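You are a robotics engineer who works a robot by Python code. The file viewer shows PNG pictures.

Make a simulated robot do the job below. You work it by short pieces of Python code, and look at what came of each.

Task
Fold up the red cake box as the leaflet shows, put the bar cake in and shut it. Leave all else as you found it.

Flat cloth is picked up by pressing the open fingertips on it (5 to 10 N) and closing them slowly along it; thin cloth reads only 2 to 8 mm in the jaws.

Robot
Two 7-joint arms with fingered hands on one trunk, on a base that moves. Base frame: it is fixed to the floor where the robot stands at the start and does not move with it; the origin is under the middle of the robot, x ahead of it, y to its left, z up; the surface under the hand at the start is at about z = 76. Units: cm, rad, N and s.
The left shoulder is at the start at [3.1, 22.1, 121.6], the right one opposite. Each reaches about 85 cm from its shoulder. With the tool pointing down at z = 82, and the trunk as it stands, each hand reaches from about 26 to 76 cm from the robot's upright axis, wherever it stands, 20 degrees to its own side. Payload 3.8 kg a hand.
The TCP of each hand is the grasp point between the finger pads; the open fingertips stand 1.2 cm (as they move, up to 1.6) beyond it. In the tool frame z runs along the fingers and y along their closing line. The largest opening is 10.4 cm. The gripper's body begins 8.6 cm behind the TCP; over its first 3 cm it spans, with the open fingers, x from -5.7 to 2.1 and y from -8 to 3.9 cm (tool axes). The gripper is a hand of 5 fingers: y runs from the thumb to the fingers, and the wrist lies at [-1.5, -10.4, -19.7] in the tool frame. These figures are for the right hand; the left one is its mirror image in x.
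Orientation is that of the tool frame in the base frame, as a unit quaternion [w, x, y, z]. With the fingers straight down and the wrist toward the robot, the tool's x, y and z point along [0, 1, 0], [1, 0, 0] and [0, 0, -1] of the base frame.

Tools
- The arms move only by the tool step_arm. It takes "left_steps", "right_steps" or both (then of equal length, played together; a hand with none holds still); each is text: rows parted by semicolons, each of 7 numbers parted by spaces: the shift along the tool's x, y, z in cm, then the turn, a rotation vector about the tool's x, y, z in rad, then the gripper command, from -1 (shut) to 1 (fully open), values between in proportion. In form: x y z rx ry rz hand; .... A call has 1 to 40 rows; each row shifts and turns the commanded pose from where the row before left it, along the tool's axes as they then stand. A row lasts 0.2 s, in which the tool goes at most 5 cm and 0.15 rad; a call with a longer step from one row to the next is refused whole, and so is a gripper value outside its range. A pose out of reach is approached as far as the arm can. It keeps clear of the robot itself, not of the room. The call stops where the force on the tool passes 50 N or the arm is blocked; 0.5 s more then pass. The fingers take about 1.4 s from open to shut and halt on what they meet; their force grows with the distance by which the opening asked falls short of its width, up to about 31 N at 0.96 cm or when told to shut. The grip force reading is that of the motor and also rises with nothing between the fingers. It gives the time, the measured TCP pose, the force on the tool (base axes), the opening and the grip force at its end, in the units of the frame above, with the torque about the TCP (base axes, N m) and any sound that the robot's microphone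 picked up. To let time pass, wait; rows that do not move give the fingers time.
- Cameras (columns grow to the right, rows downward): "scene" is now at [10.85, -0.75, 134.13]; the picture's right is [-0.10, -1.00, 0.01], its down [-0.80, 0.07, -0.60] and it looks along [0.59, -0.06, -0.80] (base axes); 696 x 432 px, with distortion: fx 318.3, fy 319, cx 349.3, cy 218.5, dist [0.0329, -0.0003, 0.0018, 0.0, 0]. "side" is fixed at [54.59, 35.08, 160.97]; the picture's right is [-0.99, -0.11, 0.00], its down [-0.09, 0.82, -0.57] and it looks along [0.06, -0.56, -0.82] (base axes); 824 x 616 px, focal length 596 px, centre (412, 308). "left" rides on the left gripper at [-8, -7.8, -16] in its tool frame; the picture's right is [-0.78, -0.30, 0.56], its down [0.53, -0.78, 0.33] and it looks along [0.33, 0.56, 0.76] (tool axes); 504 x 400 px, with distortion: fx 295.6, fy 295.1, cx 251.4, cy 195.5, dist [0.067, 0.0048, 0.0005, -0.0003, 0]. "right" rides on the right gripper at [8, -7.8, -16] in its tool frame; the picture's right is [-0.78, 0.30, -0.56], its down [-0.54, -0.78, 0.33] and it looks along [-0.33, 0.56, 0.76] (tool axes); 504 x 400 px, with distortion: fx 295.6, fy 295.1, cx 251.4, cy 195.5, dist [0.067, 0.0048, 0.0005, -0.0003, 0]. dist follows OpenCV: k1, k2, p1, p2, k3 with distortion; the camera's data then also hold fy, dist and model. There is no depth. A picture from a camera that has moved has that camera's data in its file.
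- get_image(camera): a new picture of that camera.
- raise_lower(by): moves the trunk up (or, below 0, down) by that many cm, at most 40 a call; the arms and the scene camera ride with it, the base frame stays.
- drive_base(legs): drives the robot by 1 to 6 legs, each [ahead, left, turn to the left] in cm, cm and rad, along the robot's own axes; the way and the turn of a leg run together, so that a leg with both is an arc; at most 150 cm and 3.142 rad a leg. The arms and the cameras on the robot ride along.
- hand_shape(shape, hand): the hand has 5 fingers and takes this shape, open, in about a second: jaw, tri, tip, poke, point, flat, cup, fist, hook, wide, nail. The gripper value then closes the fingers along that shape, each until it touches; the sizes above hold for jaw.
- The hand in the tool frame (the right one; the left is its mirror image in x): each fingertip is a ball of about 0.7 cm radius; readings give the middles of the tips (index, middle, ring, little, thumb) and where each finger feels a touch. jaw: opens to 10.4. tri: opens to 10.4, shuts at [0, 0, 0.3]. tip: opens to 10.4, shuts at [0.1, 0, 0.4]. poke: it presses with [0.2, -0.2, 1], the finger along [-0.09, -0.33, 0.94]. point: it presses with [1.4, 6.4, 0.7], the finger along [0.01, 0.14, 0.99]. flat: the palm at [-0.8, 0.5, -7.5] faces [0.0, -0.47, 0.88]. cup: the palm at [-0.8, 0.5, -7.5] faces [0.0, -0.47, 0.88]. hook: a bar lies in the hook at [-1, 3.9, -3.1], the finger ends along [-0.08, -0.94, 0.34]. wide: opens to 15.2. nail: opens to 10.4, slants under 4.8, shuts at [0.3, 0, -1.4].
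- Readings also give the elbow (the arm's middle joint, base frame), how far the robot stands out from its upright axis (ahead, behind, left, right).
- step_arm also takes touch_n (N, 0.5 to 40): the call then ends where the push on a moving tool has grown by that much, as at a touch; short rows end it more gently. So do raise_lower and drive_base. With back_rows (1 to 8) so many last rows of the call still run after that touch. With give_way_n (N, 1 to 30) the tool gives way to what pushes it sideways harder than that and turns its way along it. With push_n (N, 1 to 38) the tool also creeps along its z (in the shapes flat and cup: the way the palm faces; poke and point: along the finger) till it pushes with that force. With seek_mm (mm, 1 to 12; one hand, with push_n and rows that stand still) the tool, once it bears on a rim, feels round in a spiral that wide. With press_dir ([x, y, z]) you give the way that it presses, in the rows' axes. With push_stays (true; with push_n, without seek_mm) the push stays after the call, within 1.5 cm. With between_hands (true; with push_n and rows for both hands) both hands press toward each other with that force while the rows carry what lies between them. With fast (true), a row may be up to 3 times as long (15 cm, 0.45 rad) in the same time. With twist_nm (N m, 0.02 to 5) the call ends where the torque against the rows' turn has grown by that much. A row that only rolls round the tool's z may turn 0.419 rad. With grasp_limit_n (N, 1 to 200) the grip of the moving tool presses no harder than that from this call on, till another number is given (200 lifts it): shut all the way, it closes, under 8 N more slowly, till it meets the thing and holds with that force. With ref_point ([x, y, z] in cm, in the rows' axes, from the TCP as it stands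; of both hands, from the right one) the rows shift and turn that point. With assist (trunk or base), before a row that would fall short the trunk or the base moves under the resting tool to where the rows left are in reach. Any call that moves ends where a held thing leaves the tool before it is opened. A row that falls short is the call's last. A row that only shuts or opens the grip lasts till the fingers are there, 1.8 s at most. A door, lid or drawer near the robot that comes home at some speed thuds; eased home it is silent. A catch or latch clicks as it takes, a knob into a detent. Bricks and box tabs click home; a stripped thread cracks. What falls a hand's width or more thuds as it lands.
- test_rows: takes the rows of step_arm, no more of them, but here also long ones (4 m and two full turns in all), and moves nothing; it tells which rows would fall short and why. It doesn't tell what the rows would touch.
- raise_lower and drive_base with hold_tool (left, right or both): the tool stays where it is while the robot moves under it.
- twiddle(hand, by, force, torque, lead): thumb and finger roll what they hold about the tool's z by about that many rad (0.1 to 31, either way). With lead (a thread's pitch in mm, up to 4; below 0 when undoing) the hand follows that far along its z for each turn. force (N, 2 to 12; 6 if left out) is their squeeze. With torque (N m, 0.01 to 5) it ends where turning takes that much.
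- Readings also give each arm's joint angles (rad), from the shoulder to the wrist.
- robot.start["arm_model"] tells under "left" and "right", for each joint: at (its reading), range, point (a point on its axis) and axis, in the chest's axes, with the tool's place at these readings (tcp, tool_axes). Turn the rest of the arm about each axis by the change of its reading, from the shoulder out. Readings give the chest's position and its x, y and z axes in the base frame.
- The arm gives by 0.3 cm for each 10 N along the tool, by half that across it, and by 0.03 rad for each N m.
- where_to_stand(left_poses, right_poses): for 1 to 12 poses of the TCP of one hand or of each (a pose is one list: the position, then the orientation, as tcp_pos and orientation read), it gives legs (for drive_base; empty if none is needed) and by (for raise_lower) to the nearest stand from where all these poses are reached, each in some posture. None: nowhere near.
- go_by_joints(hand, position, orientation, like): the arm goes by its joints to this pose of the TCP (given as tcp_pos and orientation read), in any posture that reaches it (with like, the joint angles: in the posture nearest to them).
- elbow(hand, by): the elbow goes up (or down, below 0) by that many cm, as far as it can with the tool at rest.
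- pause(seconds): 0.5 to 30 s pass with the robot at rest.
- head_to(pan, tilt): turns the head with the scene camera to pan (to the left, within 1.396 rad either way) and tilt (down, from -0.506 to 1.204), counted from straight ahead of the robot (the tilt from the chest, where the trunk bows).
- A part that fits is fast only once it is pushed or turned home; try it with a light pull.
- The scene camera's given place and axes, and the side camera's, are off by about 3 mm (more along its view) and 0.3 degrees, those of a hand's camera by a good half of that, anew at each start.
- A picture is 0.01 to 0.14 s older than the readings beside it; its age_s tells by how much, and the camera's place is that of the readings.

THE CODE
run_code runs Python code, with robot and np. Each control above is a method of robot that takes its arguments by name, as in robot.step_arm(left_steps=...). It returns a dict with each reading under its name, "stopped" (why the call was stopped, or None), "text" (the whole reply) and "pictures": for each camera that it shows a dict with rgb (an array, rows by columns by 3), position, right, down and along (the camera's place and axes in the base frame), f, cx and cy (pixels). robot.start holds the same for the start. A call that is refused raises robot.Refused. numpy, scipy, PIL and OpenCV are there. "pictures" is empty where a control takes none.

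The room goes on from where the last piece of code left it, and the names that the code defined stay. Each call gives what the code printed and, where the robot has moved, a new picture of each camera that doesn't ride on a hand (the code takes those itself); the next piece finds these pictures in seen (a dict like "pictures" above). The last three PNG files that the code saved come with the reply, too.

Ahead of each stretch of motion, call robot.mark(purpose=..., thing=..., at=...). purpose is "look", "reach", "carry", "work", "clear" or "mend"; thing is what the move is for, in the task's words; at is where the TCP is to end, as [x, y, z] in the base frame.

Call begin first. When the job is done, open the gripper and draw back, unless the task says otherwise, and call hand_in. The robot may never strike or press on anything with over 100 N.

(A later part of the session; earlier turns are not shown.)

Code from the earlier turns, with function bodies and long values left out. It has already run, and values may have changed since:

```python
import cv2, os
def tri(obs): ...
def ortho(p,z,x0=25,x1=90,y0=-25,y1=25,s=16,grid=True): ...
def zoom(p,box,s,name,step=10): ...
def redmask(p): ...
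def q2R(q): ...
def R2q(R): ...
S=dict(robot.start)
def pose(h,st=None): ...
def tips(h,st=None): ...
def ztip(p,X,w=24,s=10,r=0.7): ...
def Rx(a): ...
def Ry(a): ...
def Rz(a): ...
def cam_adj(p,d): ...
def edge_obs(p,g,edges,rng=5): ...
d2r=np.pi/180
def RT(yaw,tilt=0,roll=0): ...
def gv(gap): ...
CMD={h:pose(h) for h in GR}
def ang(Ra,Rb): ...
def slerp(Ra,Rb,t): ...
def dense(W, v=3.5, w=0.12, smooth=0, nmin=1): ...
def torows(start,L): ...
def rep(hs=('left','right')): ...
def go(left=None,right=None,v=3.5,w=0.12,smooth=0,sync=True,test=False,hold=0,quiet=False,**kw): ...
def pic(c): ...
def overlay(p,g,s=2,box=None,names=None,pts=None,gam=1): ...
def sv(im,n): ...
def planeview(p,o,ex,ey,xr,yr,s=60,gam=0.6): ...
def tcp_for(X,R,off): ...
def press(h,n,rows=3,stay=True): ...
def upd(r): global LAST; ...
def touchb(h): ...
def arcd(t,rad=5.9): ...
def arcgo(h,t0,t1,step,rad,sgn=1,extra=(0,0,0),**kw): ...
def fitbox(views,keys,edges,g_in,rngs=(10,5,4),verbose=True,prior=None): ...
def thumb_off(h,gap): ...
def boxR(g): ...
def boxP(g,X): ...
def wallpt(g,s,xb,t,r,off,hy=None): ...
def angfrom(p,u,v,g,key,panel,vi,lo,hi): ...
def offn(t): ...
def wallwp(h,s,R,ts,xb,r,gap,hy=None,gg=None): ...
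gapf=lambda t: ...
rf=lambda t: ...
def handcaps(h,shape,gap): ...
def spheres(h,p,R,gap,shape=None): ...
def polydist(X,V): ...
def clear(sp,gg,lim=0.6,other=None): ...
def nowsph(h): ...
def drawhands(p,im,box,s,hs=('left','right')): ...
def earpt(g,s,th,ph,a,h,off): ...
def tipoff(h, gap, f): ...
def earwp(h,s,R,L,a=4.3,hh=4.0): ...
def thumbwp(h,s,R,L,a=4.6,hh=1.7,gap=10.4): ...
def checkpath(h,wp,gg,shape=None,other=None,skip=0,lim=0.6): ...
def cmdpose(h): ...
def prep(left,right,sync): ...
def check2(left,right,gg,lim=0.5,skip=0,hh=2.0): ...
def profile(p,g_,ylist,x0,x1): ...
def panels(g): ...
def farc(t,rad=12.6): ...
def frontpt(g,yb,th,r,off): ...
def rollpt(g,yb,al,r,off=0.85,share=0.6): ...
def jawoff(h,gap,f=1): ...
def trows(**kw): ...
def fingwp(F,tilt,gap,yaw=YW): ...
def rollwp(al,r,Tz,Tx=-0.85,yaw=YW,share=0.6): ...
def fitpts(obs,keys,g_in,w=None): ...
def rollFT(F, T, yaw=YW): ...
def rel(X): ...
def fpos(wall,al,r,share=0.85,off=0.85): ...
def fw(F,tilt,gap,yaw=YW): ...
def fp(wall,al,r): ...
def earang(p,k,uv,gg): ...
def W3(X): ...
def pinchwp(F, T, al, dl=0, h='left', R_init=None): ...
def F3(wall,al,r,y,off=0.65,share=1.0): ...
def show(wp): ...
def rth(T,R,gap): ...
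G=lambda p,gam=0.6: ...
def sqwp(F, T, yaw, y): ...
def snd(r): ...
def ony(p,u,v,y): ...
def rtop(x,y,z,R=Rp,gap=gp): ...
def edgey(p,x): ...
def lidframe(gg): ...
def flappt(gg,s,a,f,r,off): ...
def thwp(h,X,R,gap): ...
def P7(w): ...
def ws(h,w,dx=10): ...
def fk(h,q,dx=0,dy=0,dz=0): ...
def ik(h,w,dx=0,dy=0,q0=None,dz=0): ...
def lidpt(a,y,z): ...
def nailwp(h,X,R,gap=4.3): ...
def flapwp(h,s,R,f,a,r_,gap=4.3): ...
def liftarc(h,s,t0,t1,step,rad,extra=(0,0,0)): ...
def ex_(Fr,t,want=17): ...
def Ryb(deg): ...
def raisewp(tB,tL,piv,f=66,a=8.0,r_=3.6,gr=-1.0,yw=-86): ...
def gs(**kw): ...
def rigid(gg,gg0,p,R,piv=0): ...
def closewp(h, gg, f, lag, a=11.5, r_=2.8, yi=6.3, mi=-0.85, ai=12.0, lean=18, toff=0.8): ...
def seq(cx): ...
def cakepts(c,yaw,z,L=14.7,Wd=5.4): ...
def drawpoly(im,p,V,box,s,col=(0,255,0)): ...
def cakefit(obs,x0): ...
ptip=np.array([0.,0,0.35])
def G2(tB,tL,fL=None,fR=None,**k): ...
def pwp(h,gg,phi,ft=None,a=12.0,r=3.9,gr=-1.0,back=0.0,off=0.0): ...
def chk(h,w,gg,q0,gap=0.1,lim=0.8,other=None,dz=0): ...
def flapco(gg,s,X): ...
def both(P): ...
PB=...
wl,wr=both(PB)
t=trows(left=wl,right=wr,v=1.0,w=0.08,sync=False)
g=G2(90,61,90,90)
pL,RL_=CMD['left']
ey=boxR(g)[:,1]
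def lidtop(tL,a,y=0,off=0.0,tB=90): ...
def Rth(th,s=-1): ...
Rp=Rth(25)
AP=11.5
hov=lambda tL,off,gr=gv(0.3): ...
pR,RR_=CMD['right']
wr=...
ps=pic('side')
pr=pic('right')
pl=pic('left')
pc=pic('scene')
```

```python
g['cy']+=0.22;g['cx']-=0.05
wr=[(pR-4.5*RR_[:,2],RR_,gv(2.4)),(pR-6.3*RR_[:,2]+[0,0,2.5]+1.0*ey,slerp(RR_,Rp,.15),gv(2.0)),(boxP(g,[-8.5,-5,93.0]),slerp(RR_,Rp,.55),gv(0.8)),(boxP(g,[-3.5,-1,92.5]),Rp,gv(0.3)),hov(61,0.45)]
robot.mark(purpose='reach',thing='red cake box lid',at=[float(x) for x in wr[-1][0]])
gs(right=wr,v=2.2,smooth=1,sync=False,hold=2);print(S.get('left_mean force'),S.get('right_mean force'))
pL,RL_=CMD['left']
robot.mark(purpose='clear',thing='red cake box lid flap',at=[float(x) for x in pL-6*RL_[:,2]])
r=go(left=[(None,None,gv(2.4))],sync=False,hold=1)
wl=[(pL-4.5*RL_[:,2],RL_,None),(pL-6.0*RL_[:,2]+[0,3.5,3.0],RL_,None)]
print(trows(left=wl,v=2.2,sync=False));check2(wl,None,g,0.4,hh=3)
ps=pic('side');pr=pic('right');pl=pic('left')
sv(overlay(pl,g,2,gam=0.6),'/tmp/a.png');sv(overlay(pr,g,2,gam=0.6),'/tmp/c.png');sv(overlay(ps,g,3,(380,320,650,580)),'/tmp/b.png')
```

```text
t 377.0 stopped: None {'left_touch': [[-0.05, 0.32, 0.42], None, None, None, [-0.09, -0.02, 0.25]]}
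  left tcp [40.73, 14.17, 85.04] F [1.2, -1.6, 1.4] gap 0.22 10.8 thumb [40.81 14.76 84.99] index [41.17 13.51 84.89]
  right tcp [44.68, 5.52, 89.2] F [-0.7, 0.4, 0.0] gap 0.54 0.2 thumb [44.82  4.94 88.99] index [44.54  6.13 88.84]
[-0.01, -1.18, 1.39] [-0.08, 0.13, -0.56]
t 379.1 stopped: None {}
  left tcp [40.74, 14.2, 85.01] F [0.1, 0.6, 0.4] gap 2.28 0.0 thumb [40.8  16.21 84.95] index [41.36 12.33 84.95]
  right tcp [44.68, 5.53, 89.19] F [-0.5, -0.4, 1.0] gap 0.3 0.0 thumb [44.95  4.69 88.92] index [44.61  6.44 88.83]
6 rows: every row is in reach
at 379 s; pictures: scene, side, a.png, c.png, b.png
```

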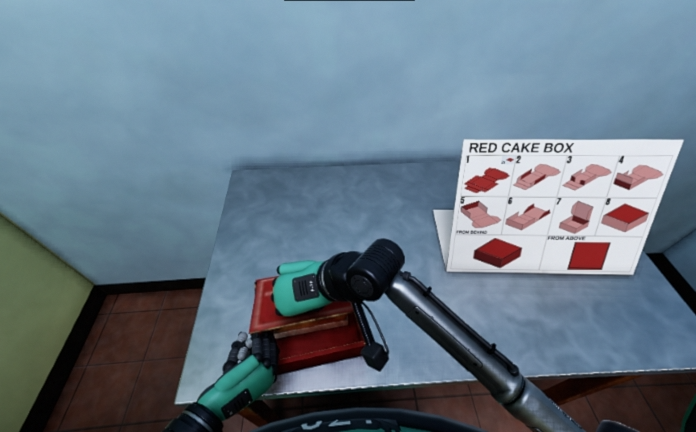

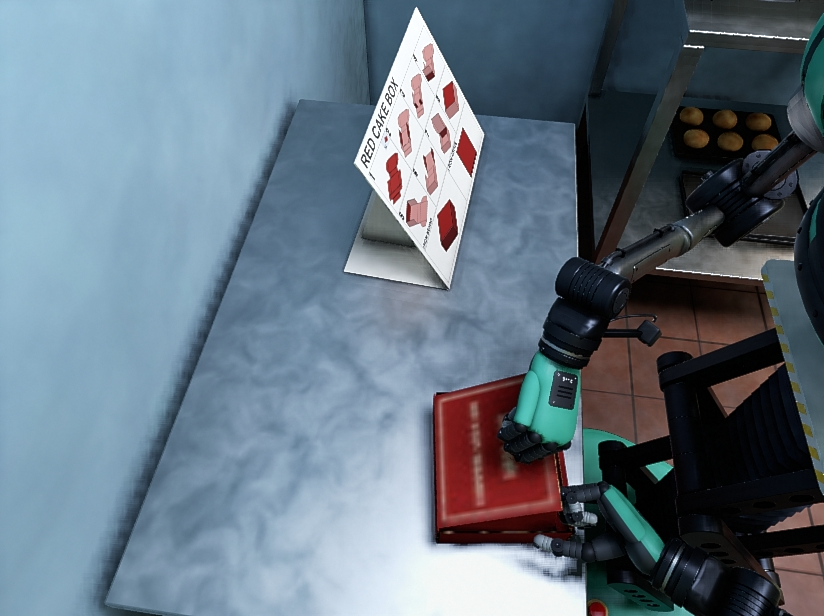

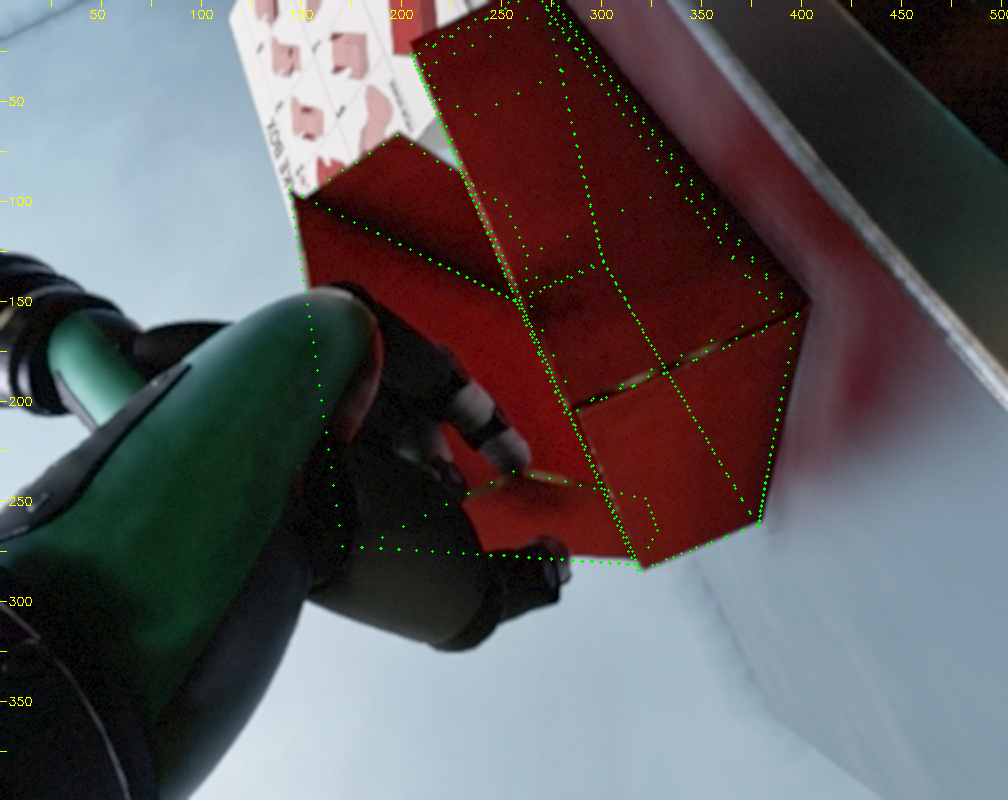

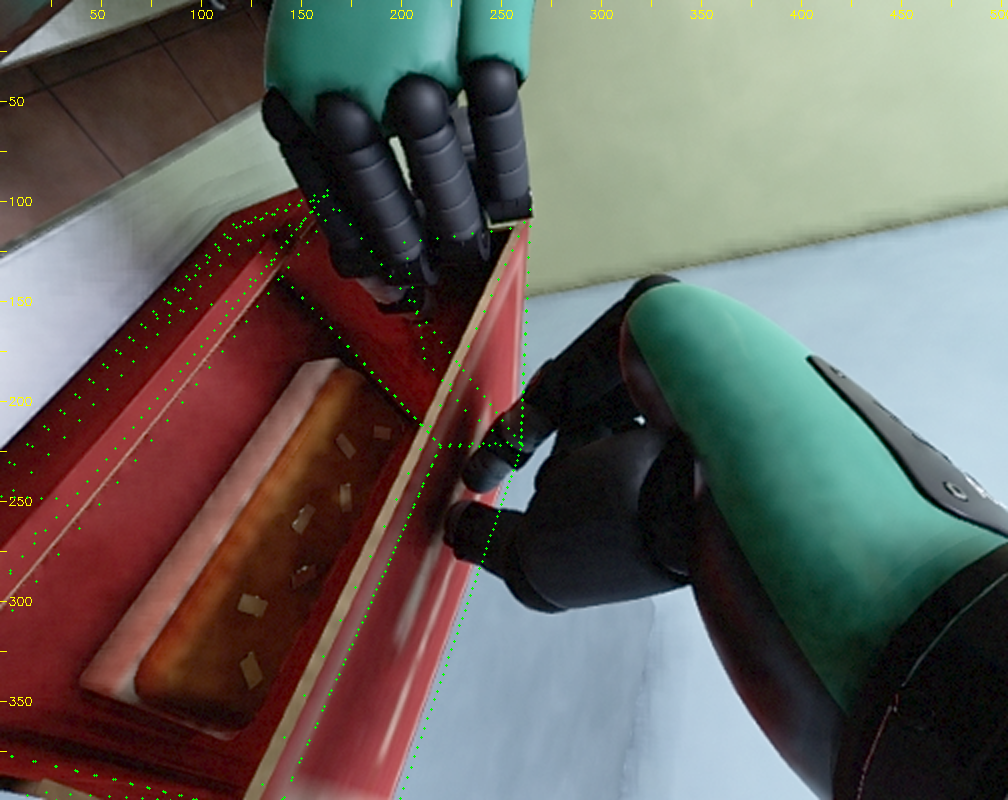

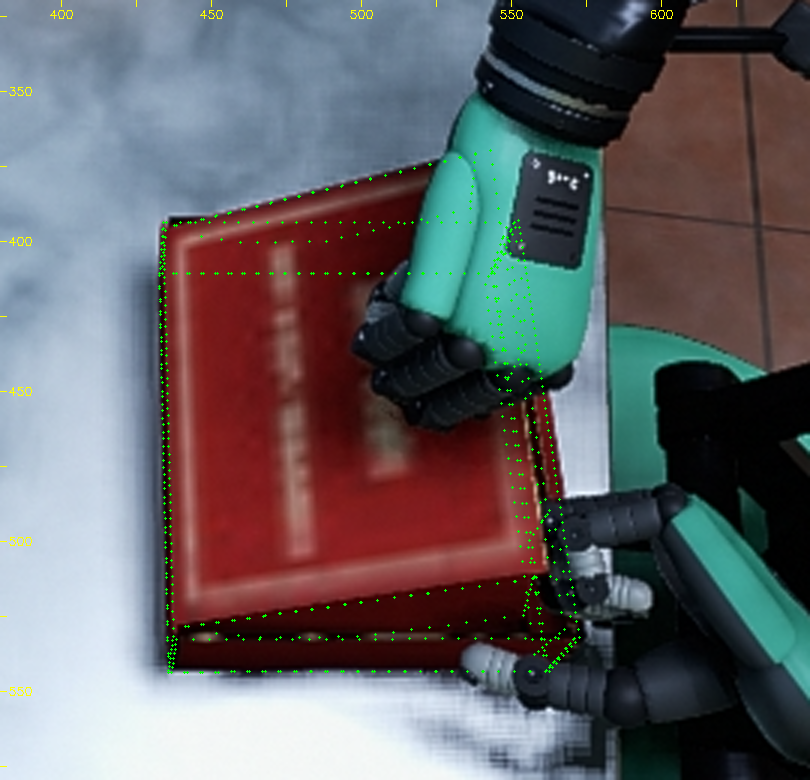

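```python
wl=[(pL-4.5*RL_[:,2],RL_,None),(pL-5.5*RL_[:,2]+[0,3.0,4.5],RL_,None)]
gs(left=wl,v=2.2,sync=False)
wr=[hov(t_,0.0) for t_ in(62,67,72,77,82,86)]
robot.mark(purpose='work',thing='red cake box lid',at=[float(x) for x in hov(90,0)[0]])
r=go(right=wr,v=1.0,sync=False,hold=3,touch_n=9);print(S.get('right_mean force'),S['left_elbow']);touchb('right')
g=G2(90,86,90,90)
ps=pic('side');pr=pic('right');pl=pic('left');pc=pic('scene')
sv(overlay(pl,g,2,gam=0.6),'/tmp/a.png');sv(overlay(pr,None,2,gam=0.6),'/tmp/c.png');sv(overlay(ps,g,4,(400,360,600,570)),'/tmp/b.png')
```

```text
t 380.7 stopped: None {}
  left tcp [35.34, 16.48, 91.23] F [-0.1, -0.8, 0.6] gap 2.28 0.1 thumb [35.41 18.49 91.16] index [35.95 14.61 91.18]
  right tcp [44.67, 5.53, 89.19] F [0.8, 0.4, -0.6] gap 0.3 0.0 thumb [44.94  4.69 88.92] index [44.6   6.44 88.83]
t 383.7 stopped: None {'right_touch': [[0.37, 1.11, 1.4], None, None, None, None]}
  left tcp [35.36, 16.48, 91.18] F [-0.4, -0.4, -0.3] gap 2.28 0.0 thumb [35.42 18.49 91.12] index [35.98 14.61 91.12]
  right tcp [42.72, 5.0, 84.14] F [1.3, 0.2, 0.1] gap 0.21 0.0 thumb [42.99  4.16 83.87] index [42.67  5.85 83.69]
[0.72, -0.25, 1.49] [-7.58, 39.35, 116.57]
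   touch right 0 base [42.84  6.13 82.71] rel tip (tool) [0.23 0.26 0.97]
at 384 s; pictures: scene, side, a.png, c.png, b.png
```

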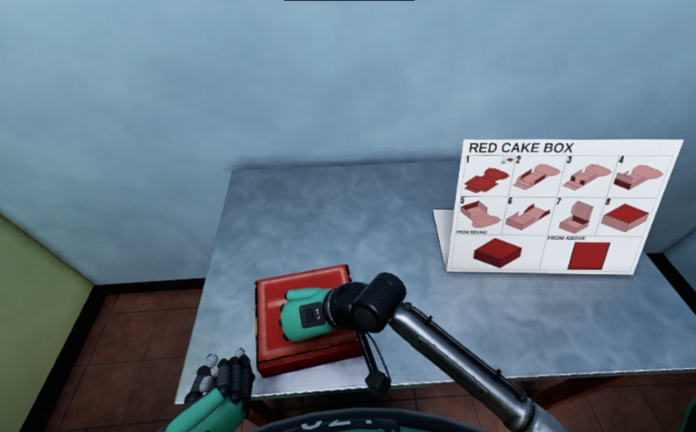

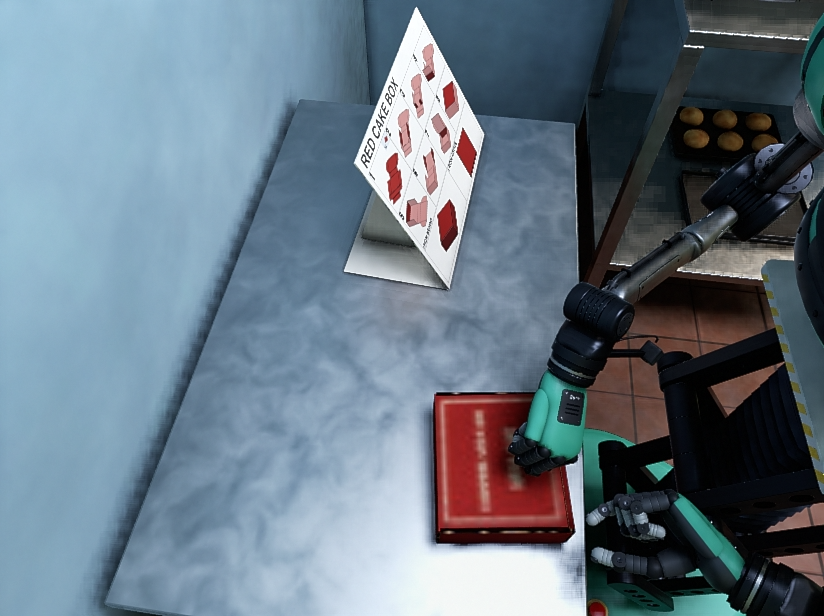

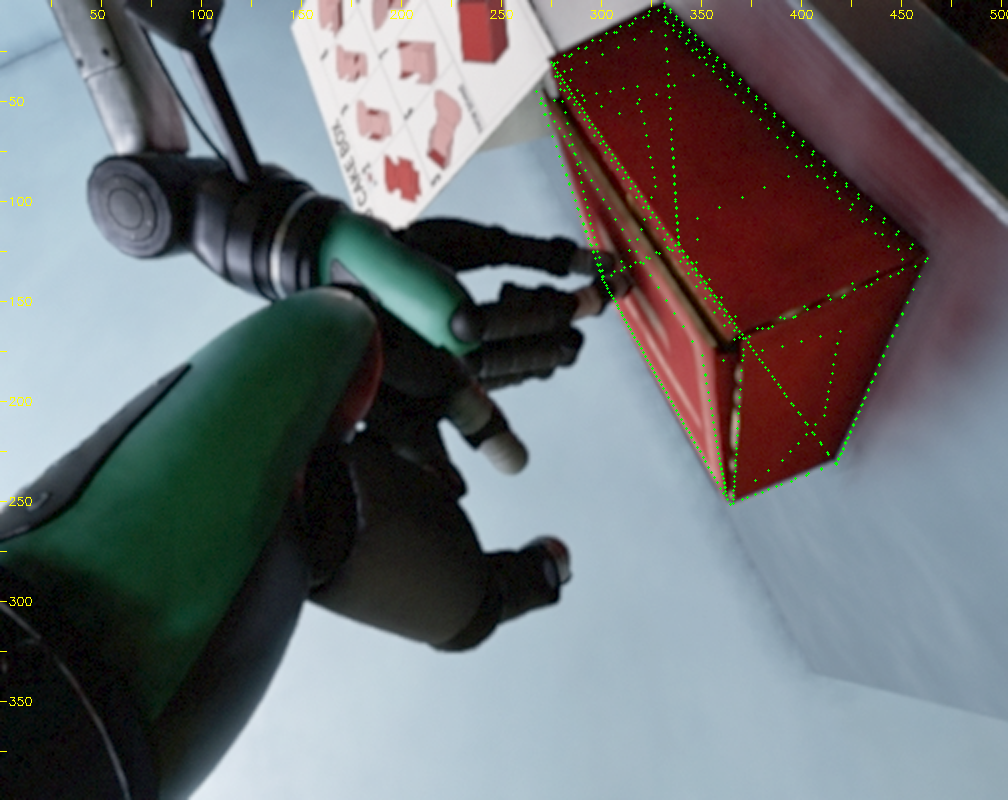

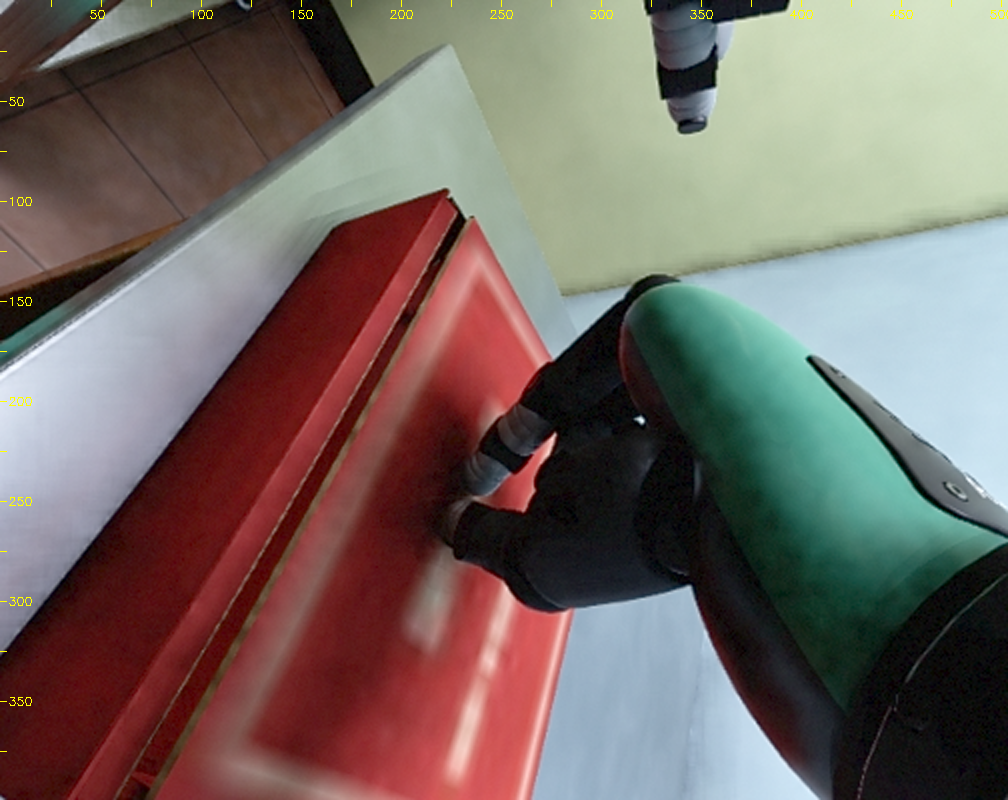

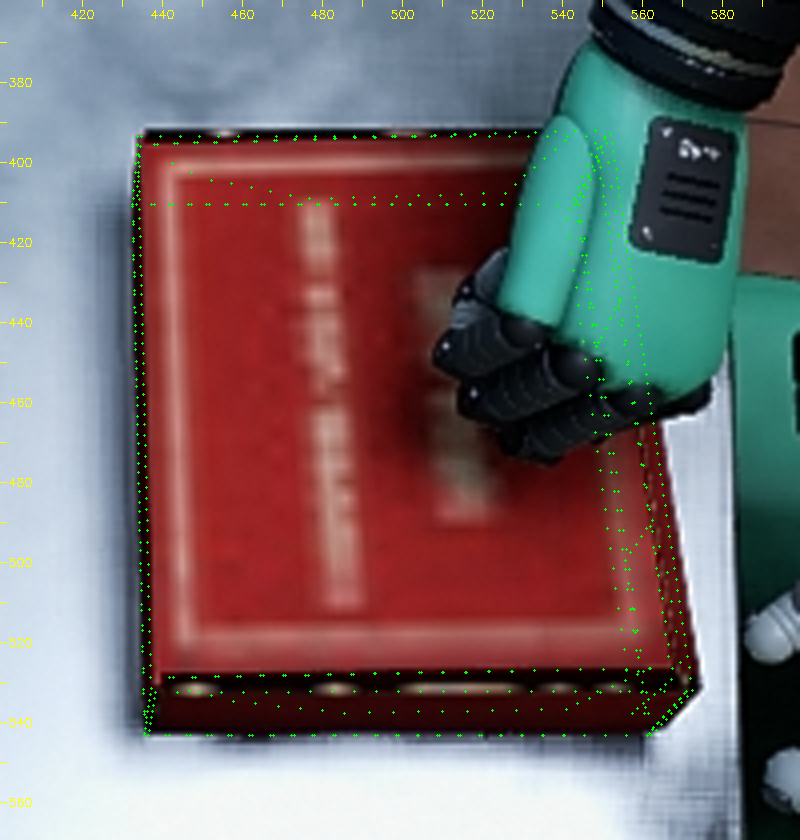

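```python
r=go(right=[hov(89.5,0.0)],v=0.25,sync=False,hold=4,touch_n=6);print(S.get('right_mean force'));touchb('right')
g=G2(90,90,90,90)
ps=pic('side');pr=pic('right');pl=pic('left');pc=pic('scene')
sv(overlay(pl,None,4,(250,0,490,270),gam=0.6),'/tmp/a.png');sv(overlay(pr,None,2,gam=0.6),'/tmp/c.png');sv(overlay(ps,None,4,(400,360,600,570),gam=0.7),'/tmp/b.png')
```

```text
t 385.2 stopped: None {'right_touch': [[0.34, 1.16, 1.24], None, None, None, [0.32, -1.23, 1.27]]}
  left tcp [35.35, 16.47, 91.19] F [-0.2, 0.3, -0.3] gap 2.28 0.2 thumb [35.41 18.48 91.13] index [35.97 14.6  91.13]
  right tcp [42.7, 4.99, 83.61] F [0.8, -0.7, 2.7] gap 0.41 0.1 thumb [42.97  4.15 83.34] index [42.62  6.   83.16]
[0.42, -0.41, 2.73]
   touch right 0 base [42.77  6.16 82.34] rel tip (tool) [0.19 0.15 0.82]
   touch right 4 base [43.1   3.79 82.33] rel tip (tool) [ 0.35 -0.36  0.95]
at 385 s; pictures: scene, side, a.png, c.png, b.png
```

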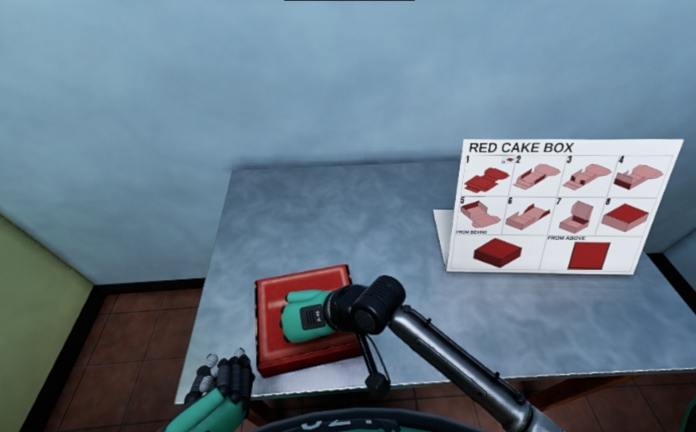

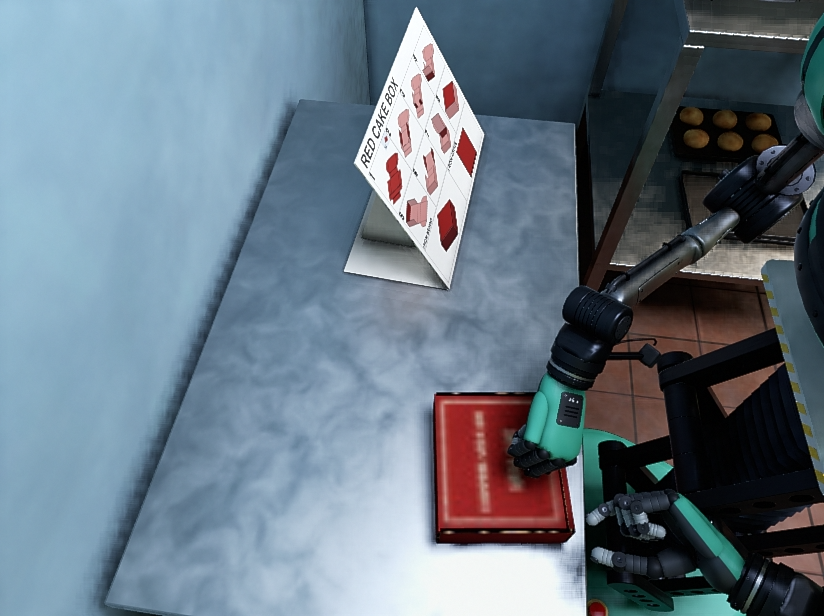

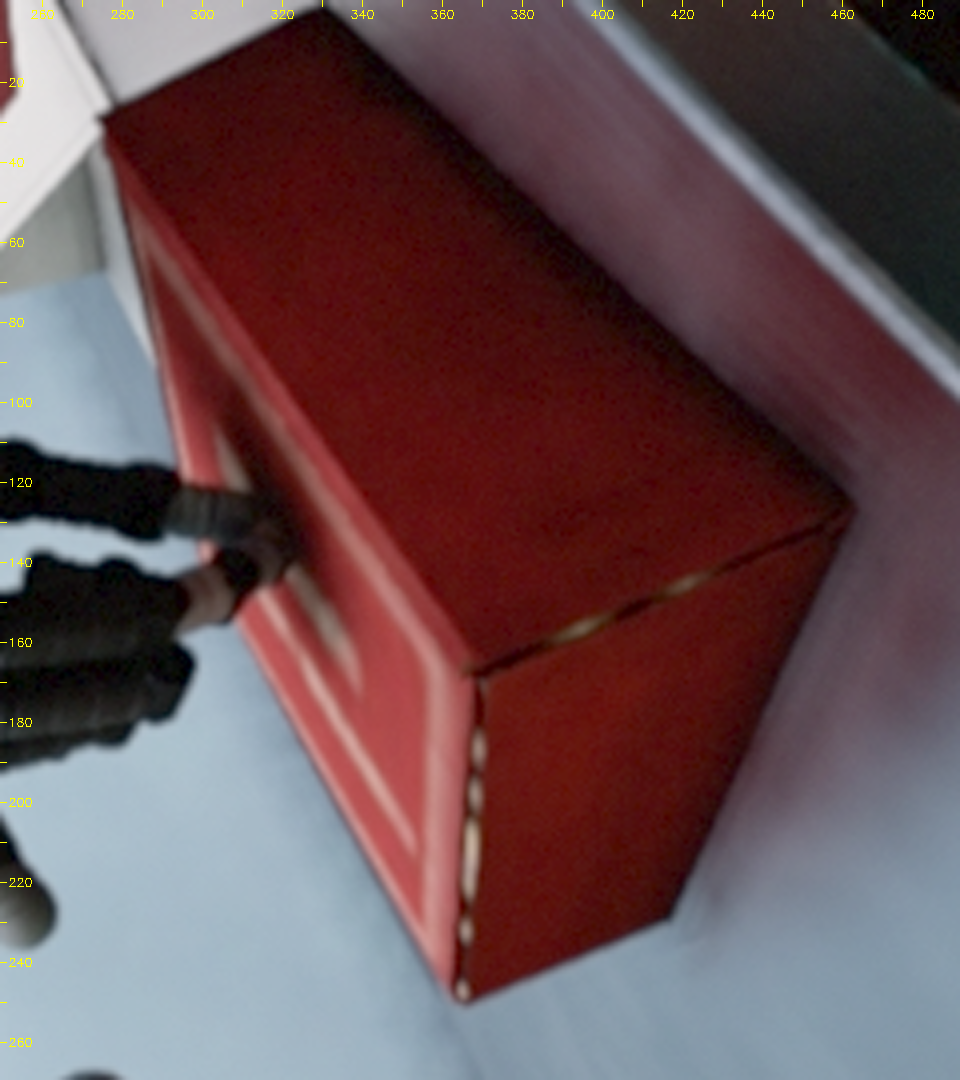

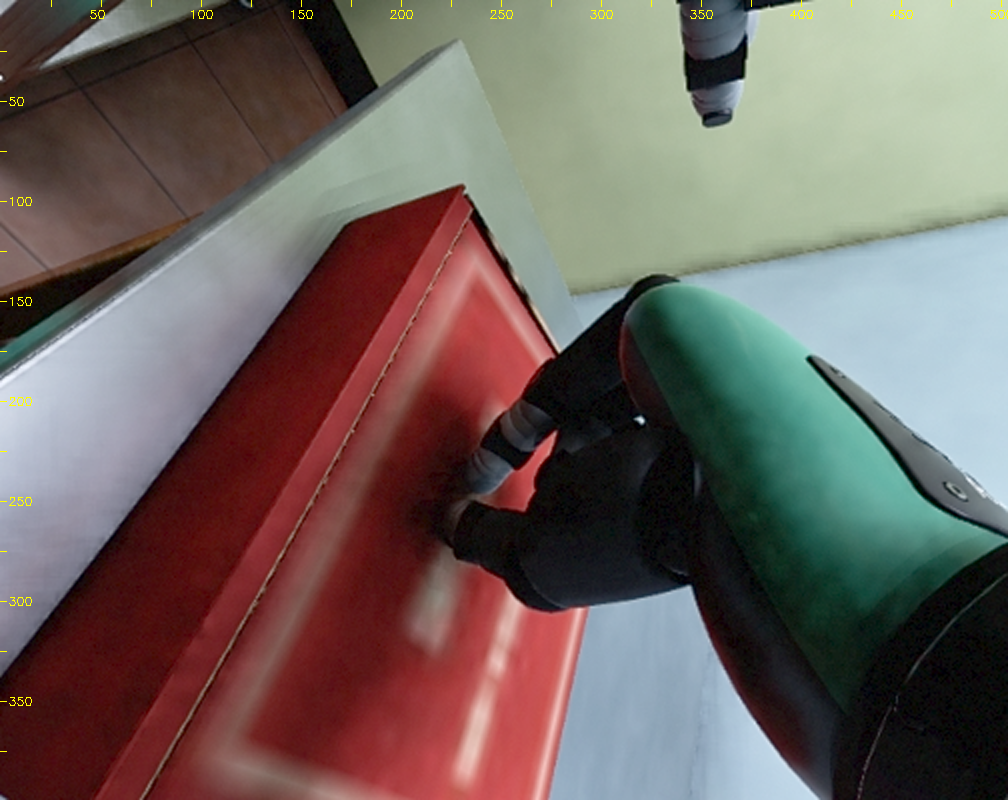

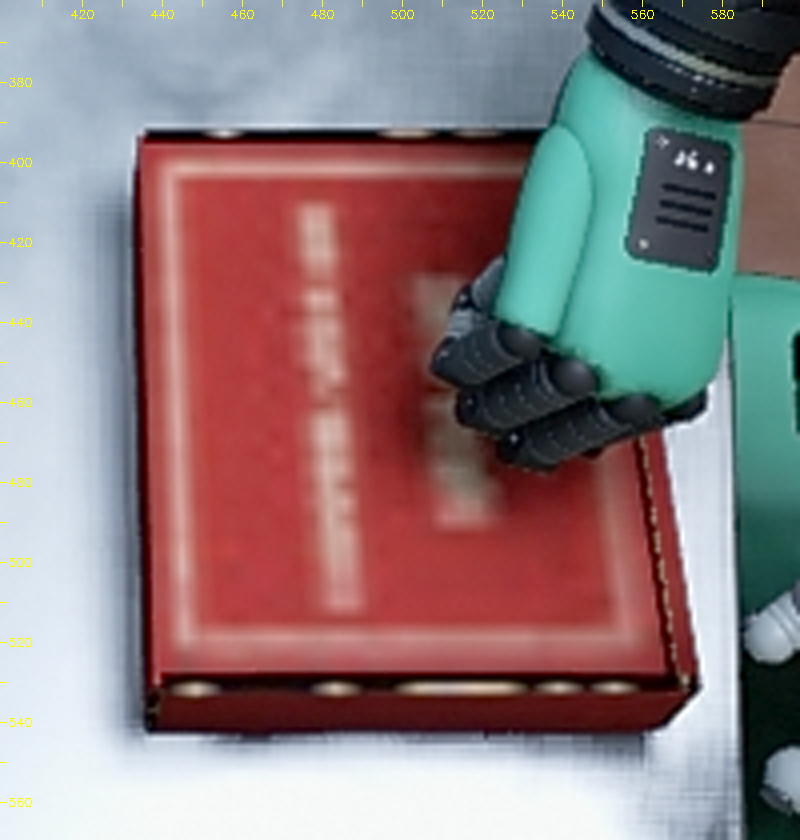

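```python
p,R=CMD['right'];pl_,Rl_=CMD['left']
wr=[(p+[0,0,2.5],R,gv(0.8)),(p+[0,-6,9],R,gv(5)),(np.array([44,-14,97.]),Rth(40),1.0)]
wl=[(pl_+[0,0.5,1.0],Rl_,gv(3)),(pl_+[1.5,3,4.5],Rl_,gv(6.5)),(pl_+[3,6,8],Rl_,1.0)]
t=trows(left=wl,right=wr,v=3,smooth=1,sync=False);print(t)
if 'short' not in t:
    robot.mark(purpose='clear',thing='red cake box',at=[44,-14,97])
    gs(left=wl,right=wr,v=3,smooth=1,sync=False)
    ps0=pic('side');pr0=pic('right');pl0=pic('left')
    upd(robot.pause(seconds=10));rep()
    ps=pic('side');pr=pic('right');pl=pic('left');pc=pic('scene')
    for a,b in((ps0,ps),(pr0,pr),(pl0,pl)): print(np.abs(cv2.GaussianBlur(a['rgb'].astype(float)-b['rgb'],(5,5),0)).max())
    sv(overlay(pl,None,2,gam=0.7),'/tmp/a.png');sv(overlay(pr,None,2,gam=0.7),'/tmp/c.png');sv(np.hstack([overlay(x,None,4,(415,370,595,560),gam=0.8) for x in(ps0,ps)]),'/tmp/b.png')
```

```text
9 rows: left hand would fall short: row 9 (row 9: joint 4 at its end (1 is at the shoulder); short by 1.1 cm and 0.0 rad; the last pose is in reach with the trunk moved by 5.0 cm; with assist the robot looks for a place from which the rows are in reach)
at 385 s; pictures: scene, side
```

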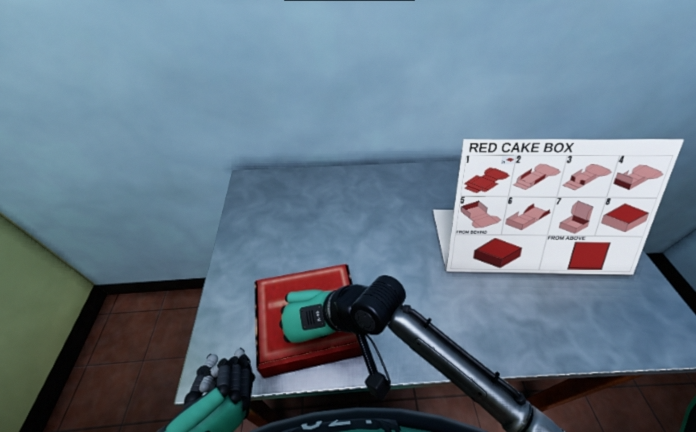

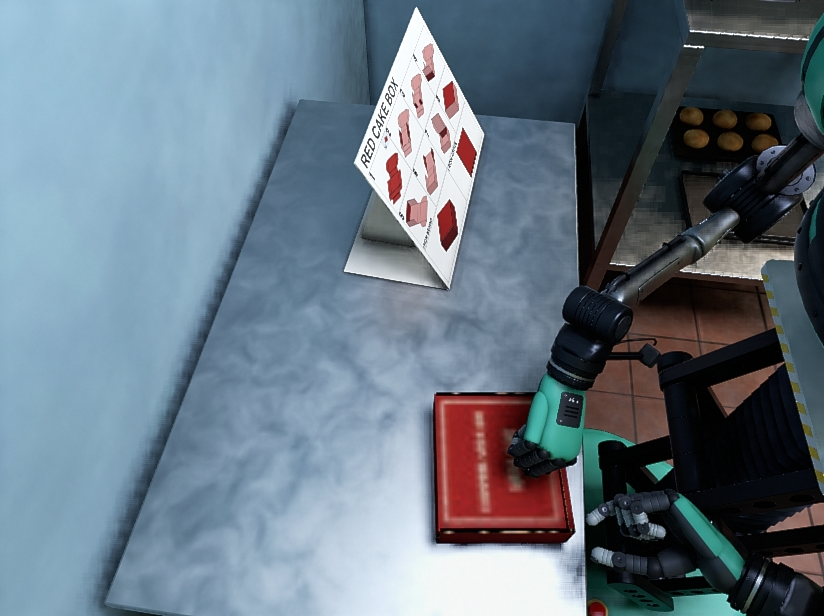

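```python
wl=[(pl_+[0.3,0.5,1.0],Rl_,gv(3)),(pl_+[2.5,3,3.8],Rl_,gv(6.5)),(pl_+[5,6.5,6],Rl_,1.0)]
t=trows(left=wl,right=wr,v=3,smooth=1,sync=False);print(t)
if 'short' not in t:
    robot.mark(purpose='clear',thing='red cake box',at=[44,-14,97])
    gs(left=wl,right=wr,v=3,smooth=1,sync=False)
    ps0=pic('side');pr0=pic('right');pl0=pic('left')
    upd(robot.pause(seconds=10));rep()
    ps=pic('side');pr=pic('right');pl=pic('left');pc=pic('scene')
    for a,b in((ps0,ps),(pr0,pr),(pl0,pl)): print(np.abs(cv2.GaussianBlur(a['rgb'].astype(float)-b['rgb'],(5,5),0)).max())
    sv(overlay(pl,None,2,gam=0.7),'/tmp/a.png');sv(overlay(pr,None,2,gam=0.7),'/tmp/c.png');sv(np.hstack([overlay(x,None,4,(415,370,595,560),gam=0.8) for x in(ps0,ps)]),'/tmp/b.png')
```

```text
9 rows: every row is in reach
t 387.8 stopped: None {}
  left tcp [40.51, 23.07, 97.36] F [0.1, -0.1, -0.3] gap 9.07 0.0 thumb [39.88 29.1  97.41] index [41.32 17.27 97.3 ]
  right tcp [43.93, -13.86, 97.22] F [-0.2, -0.4, -0.6] gap 9.56 0.0 thumb [ 44.78 -19.48  97.08] index [43.38 -8.17 97.04]
t 399.2 stopped: None {}
  left tcp [40.46, 23.12, 97.14] F [-0.6, -0.9, -0.3] gap 9.07 0.0 thumb [39.83 29.15 97.19] index [41.27 17.32 97.08]
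  right tcp [43.94, -13.84, 97.19] F [0.1, -0.2, -0.2] gap 9.65 0.1 thumb [ 44.7  -19.78  97.08] index [43.4  -8.15 97.  ]
76.80078125
40.015625
32.0234375
at 401 s; pictures: scene, side, a.png, c.png, b.png
```

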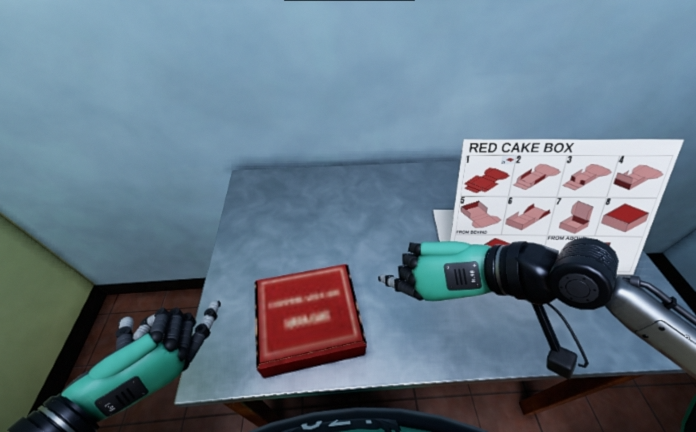

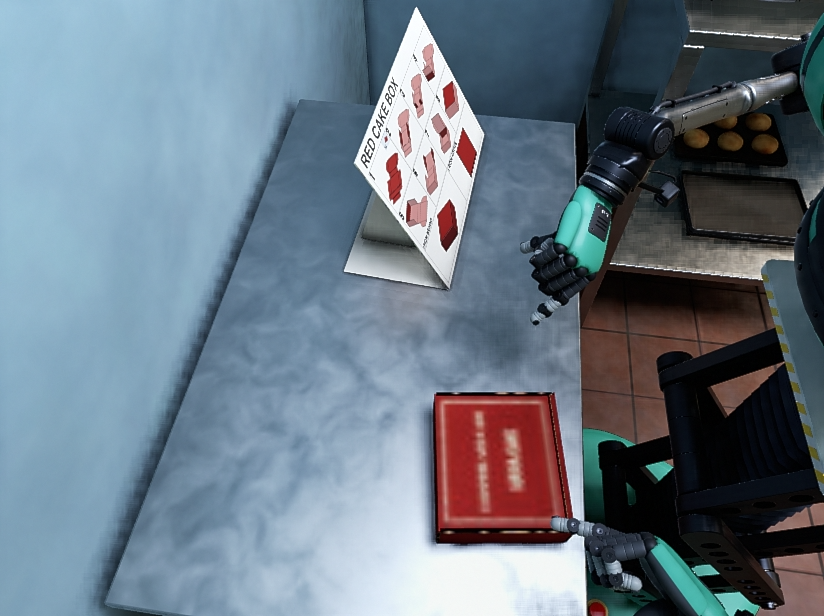

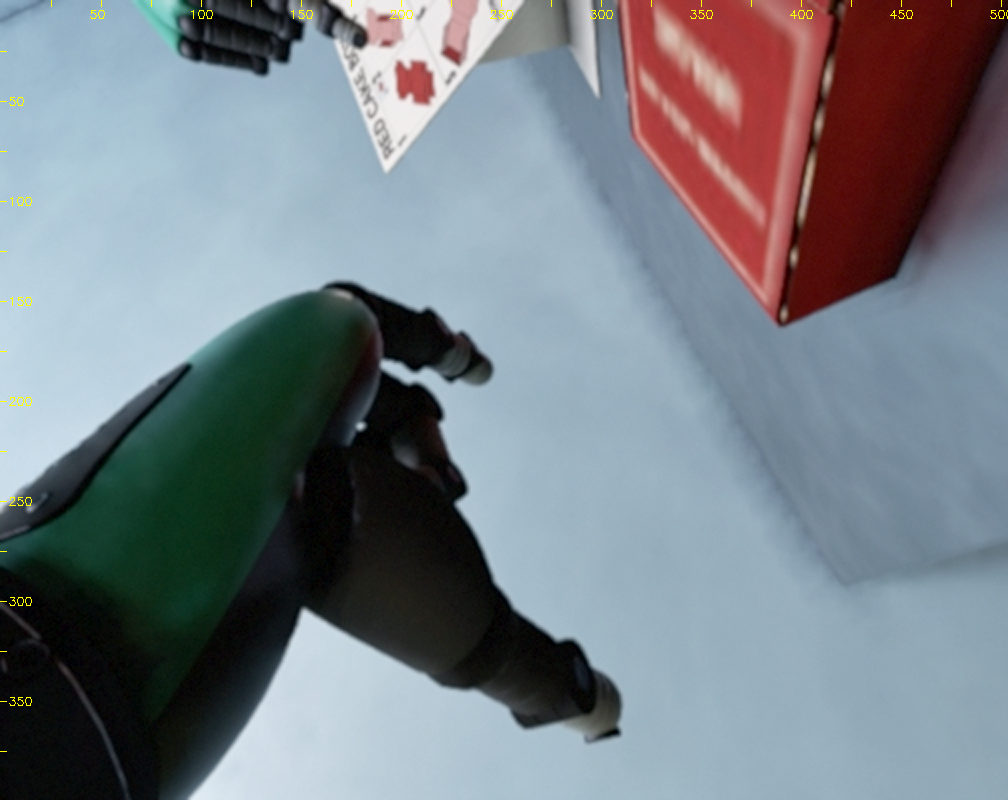

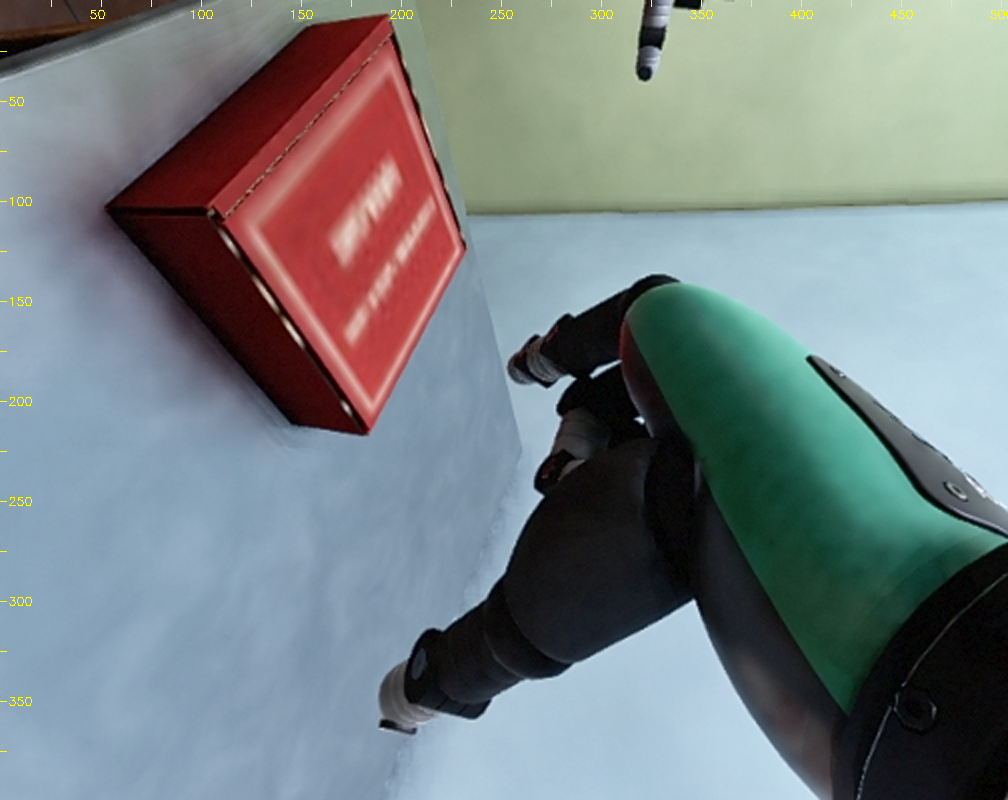

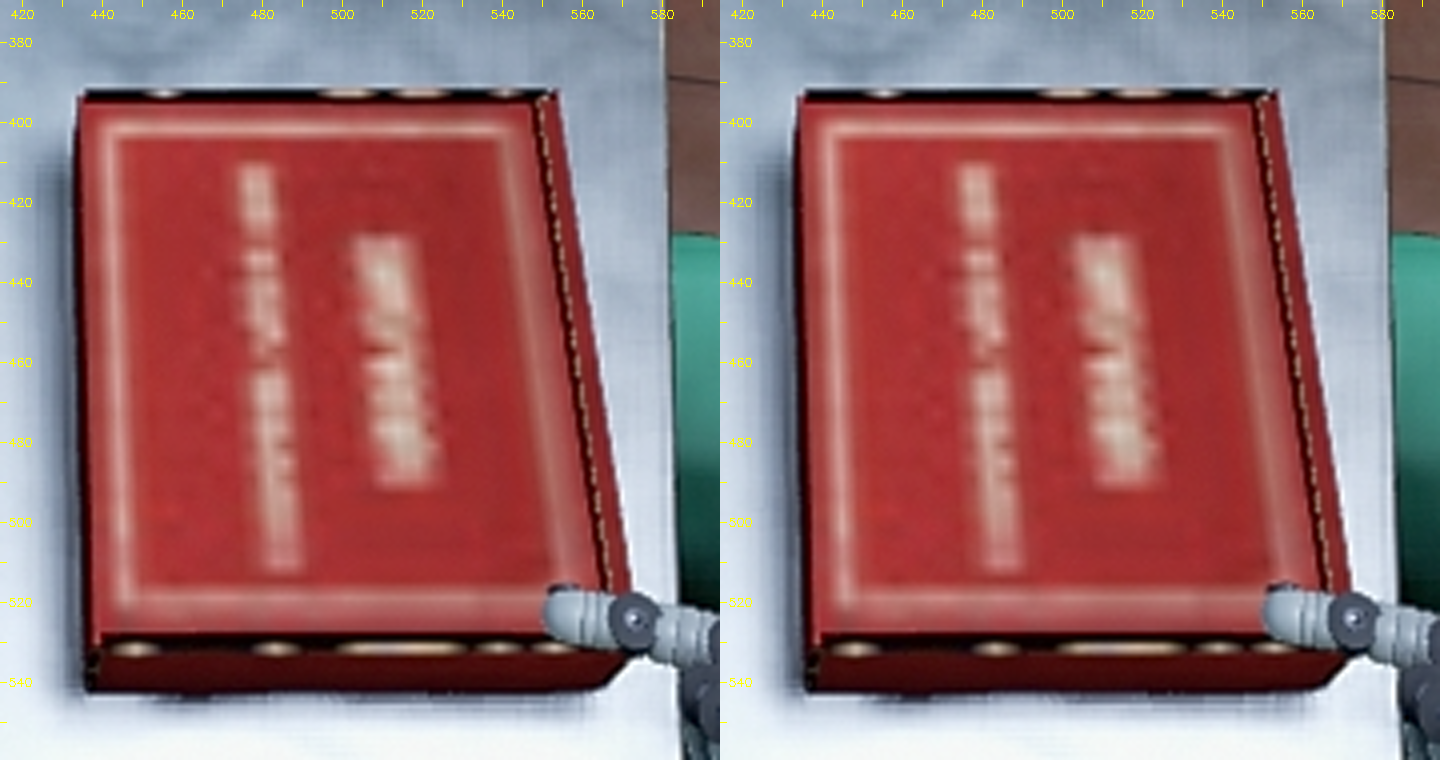

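Request:
hand_in()

```text
Handed in.
```

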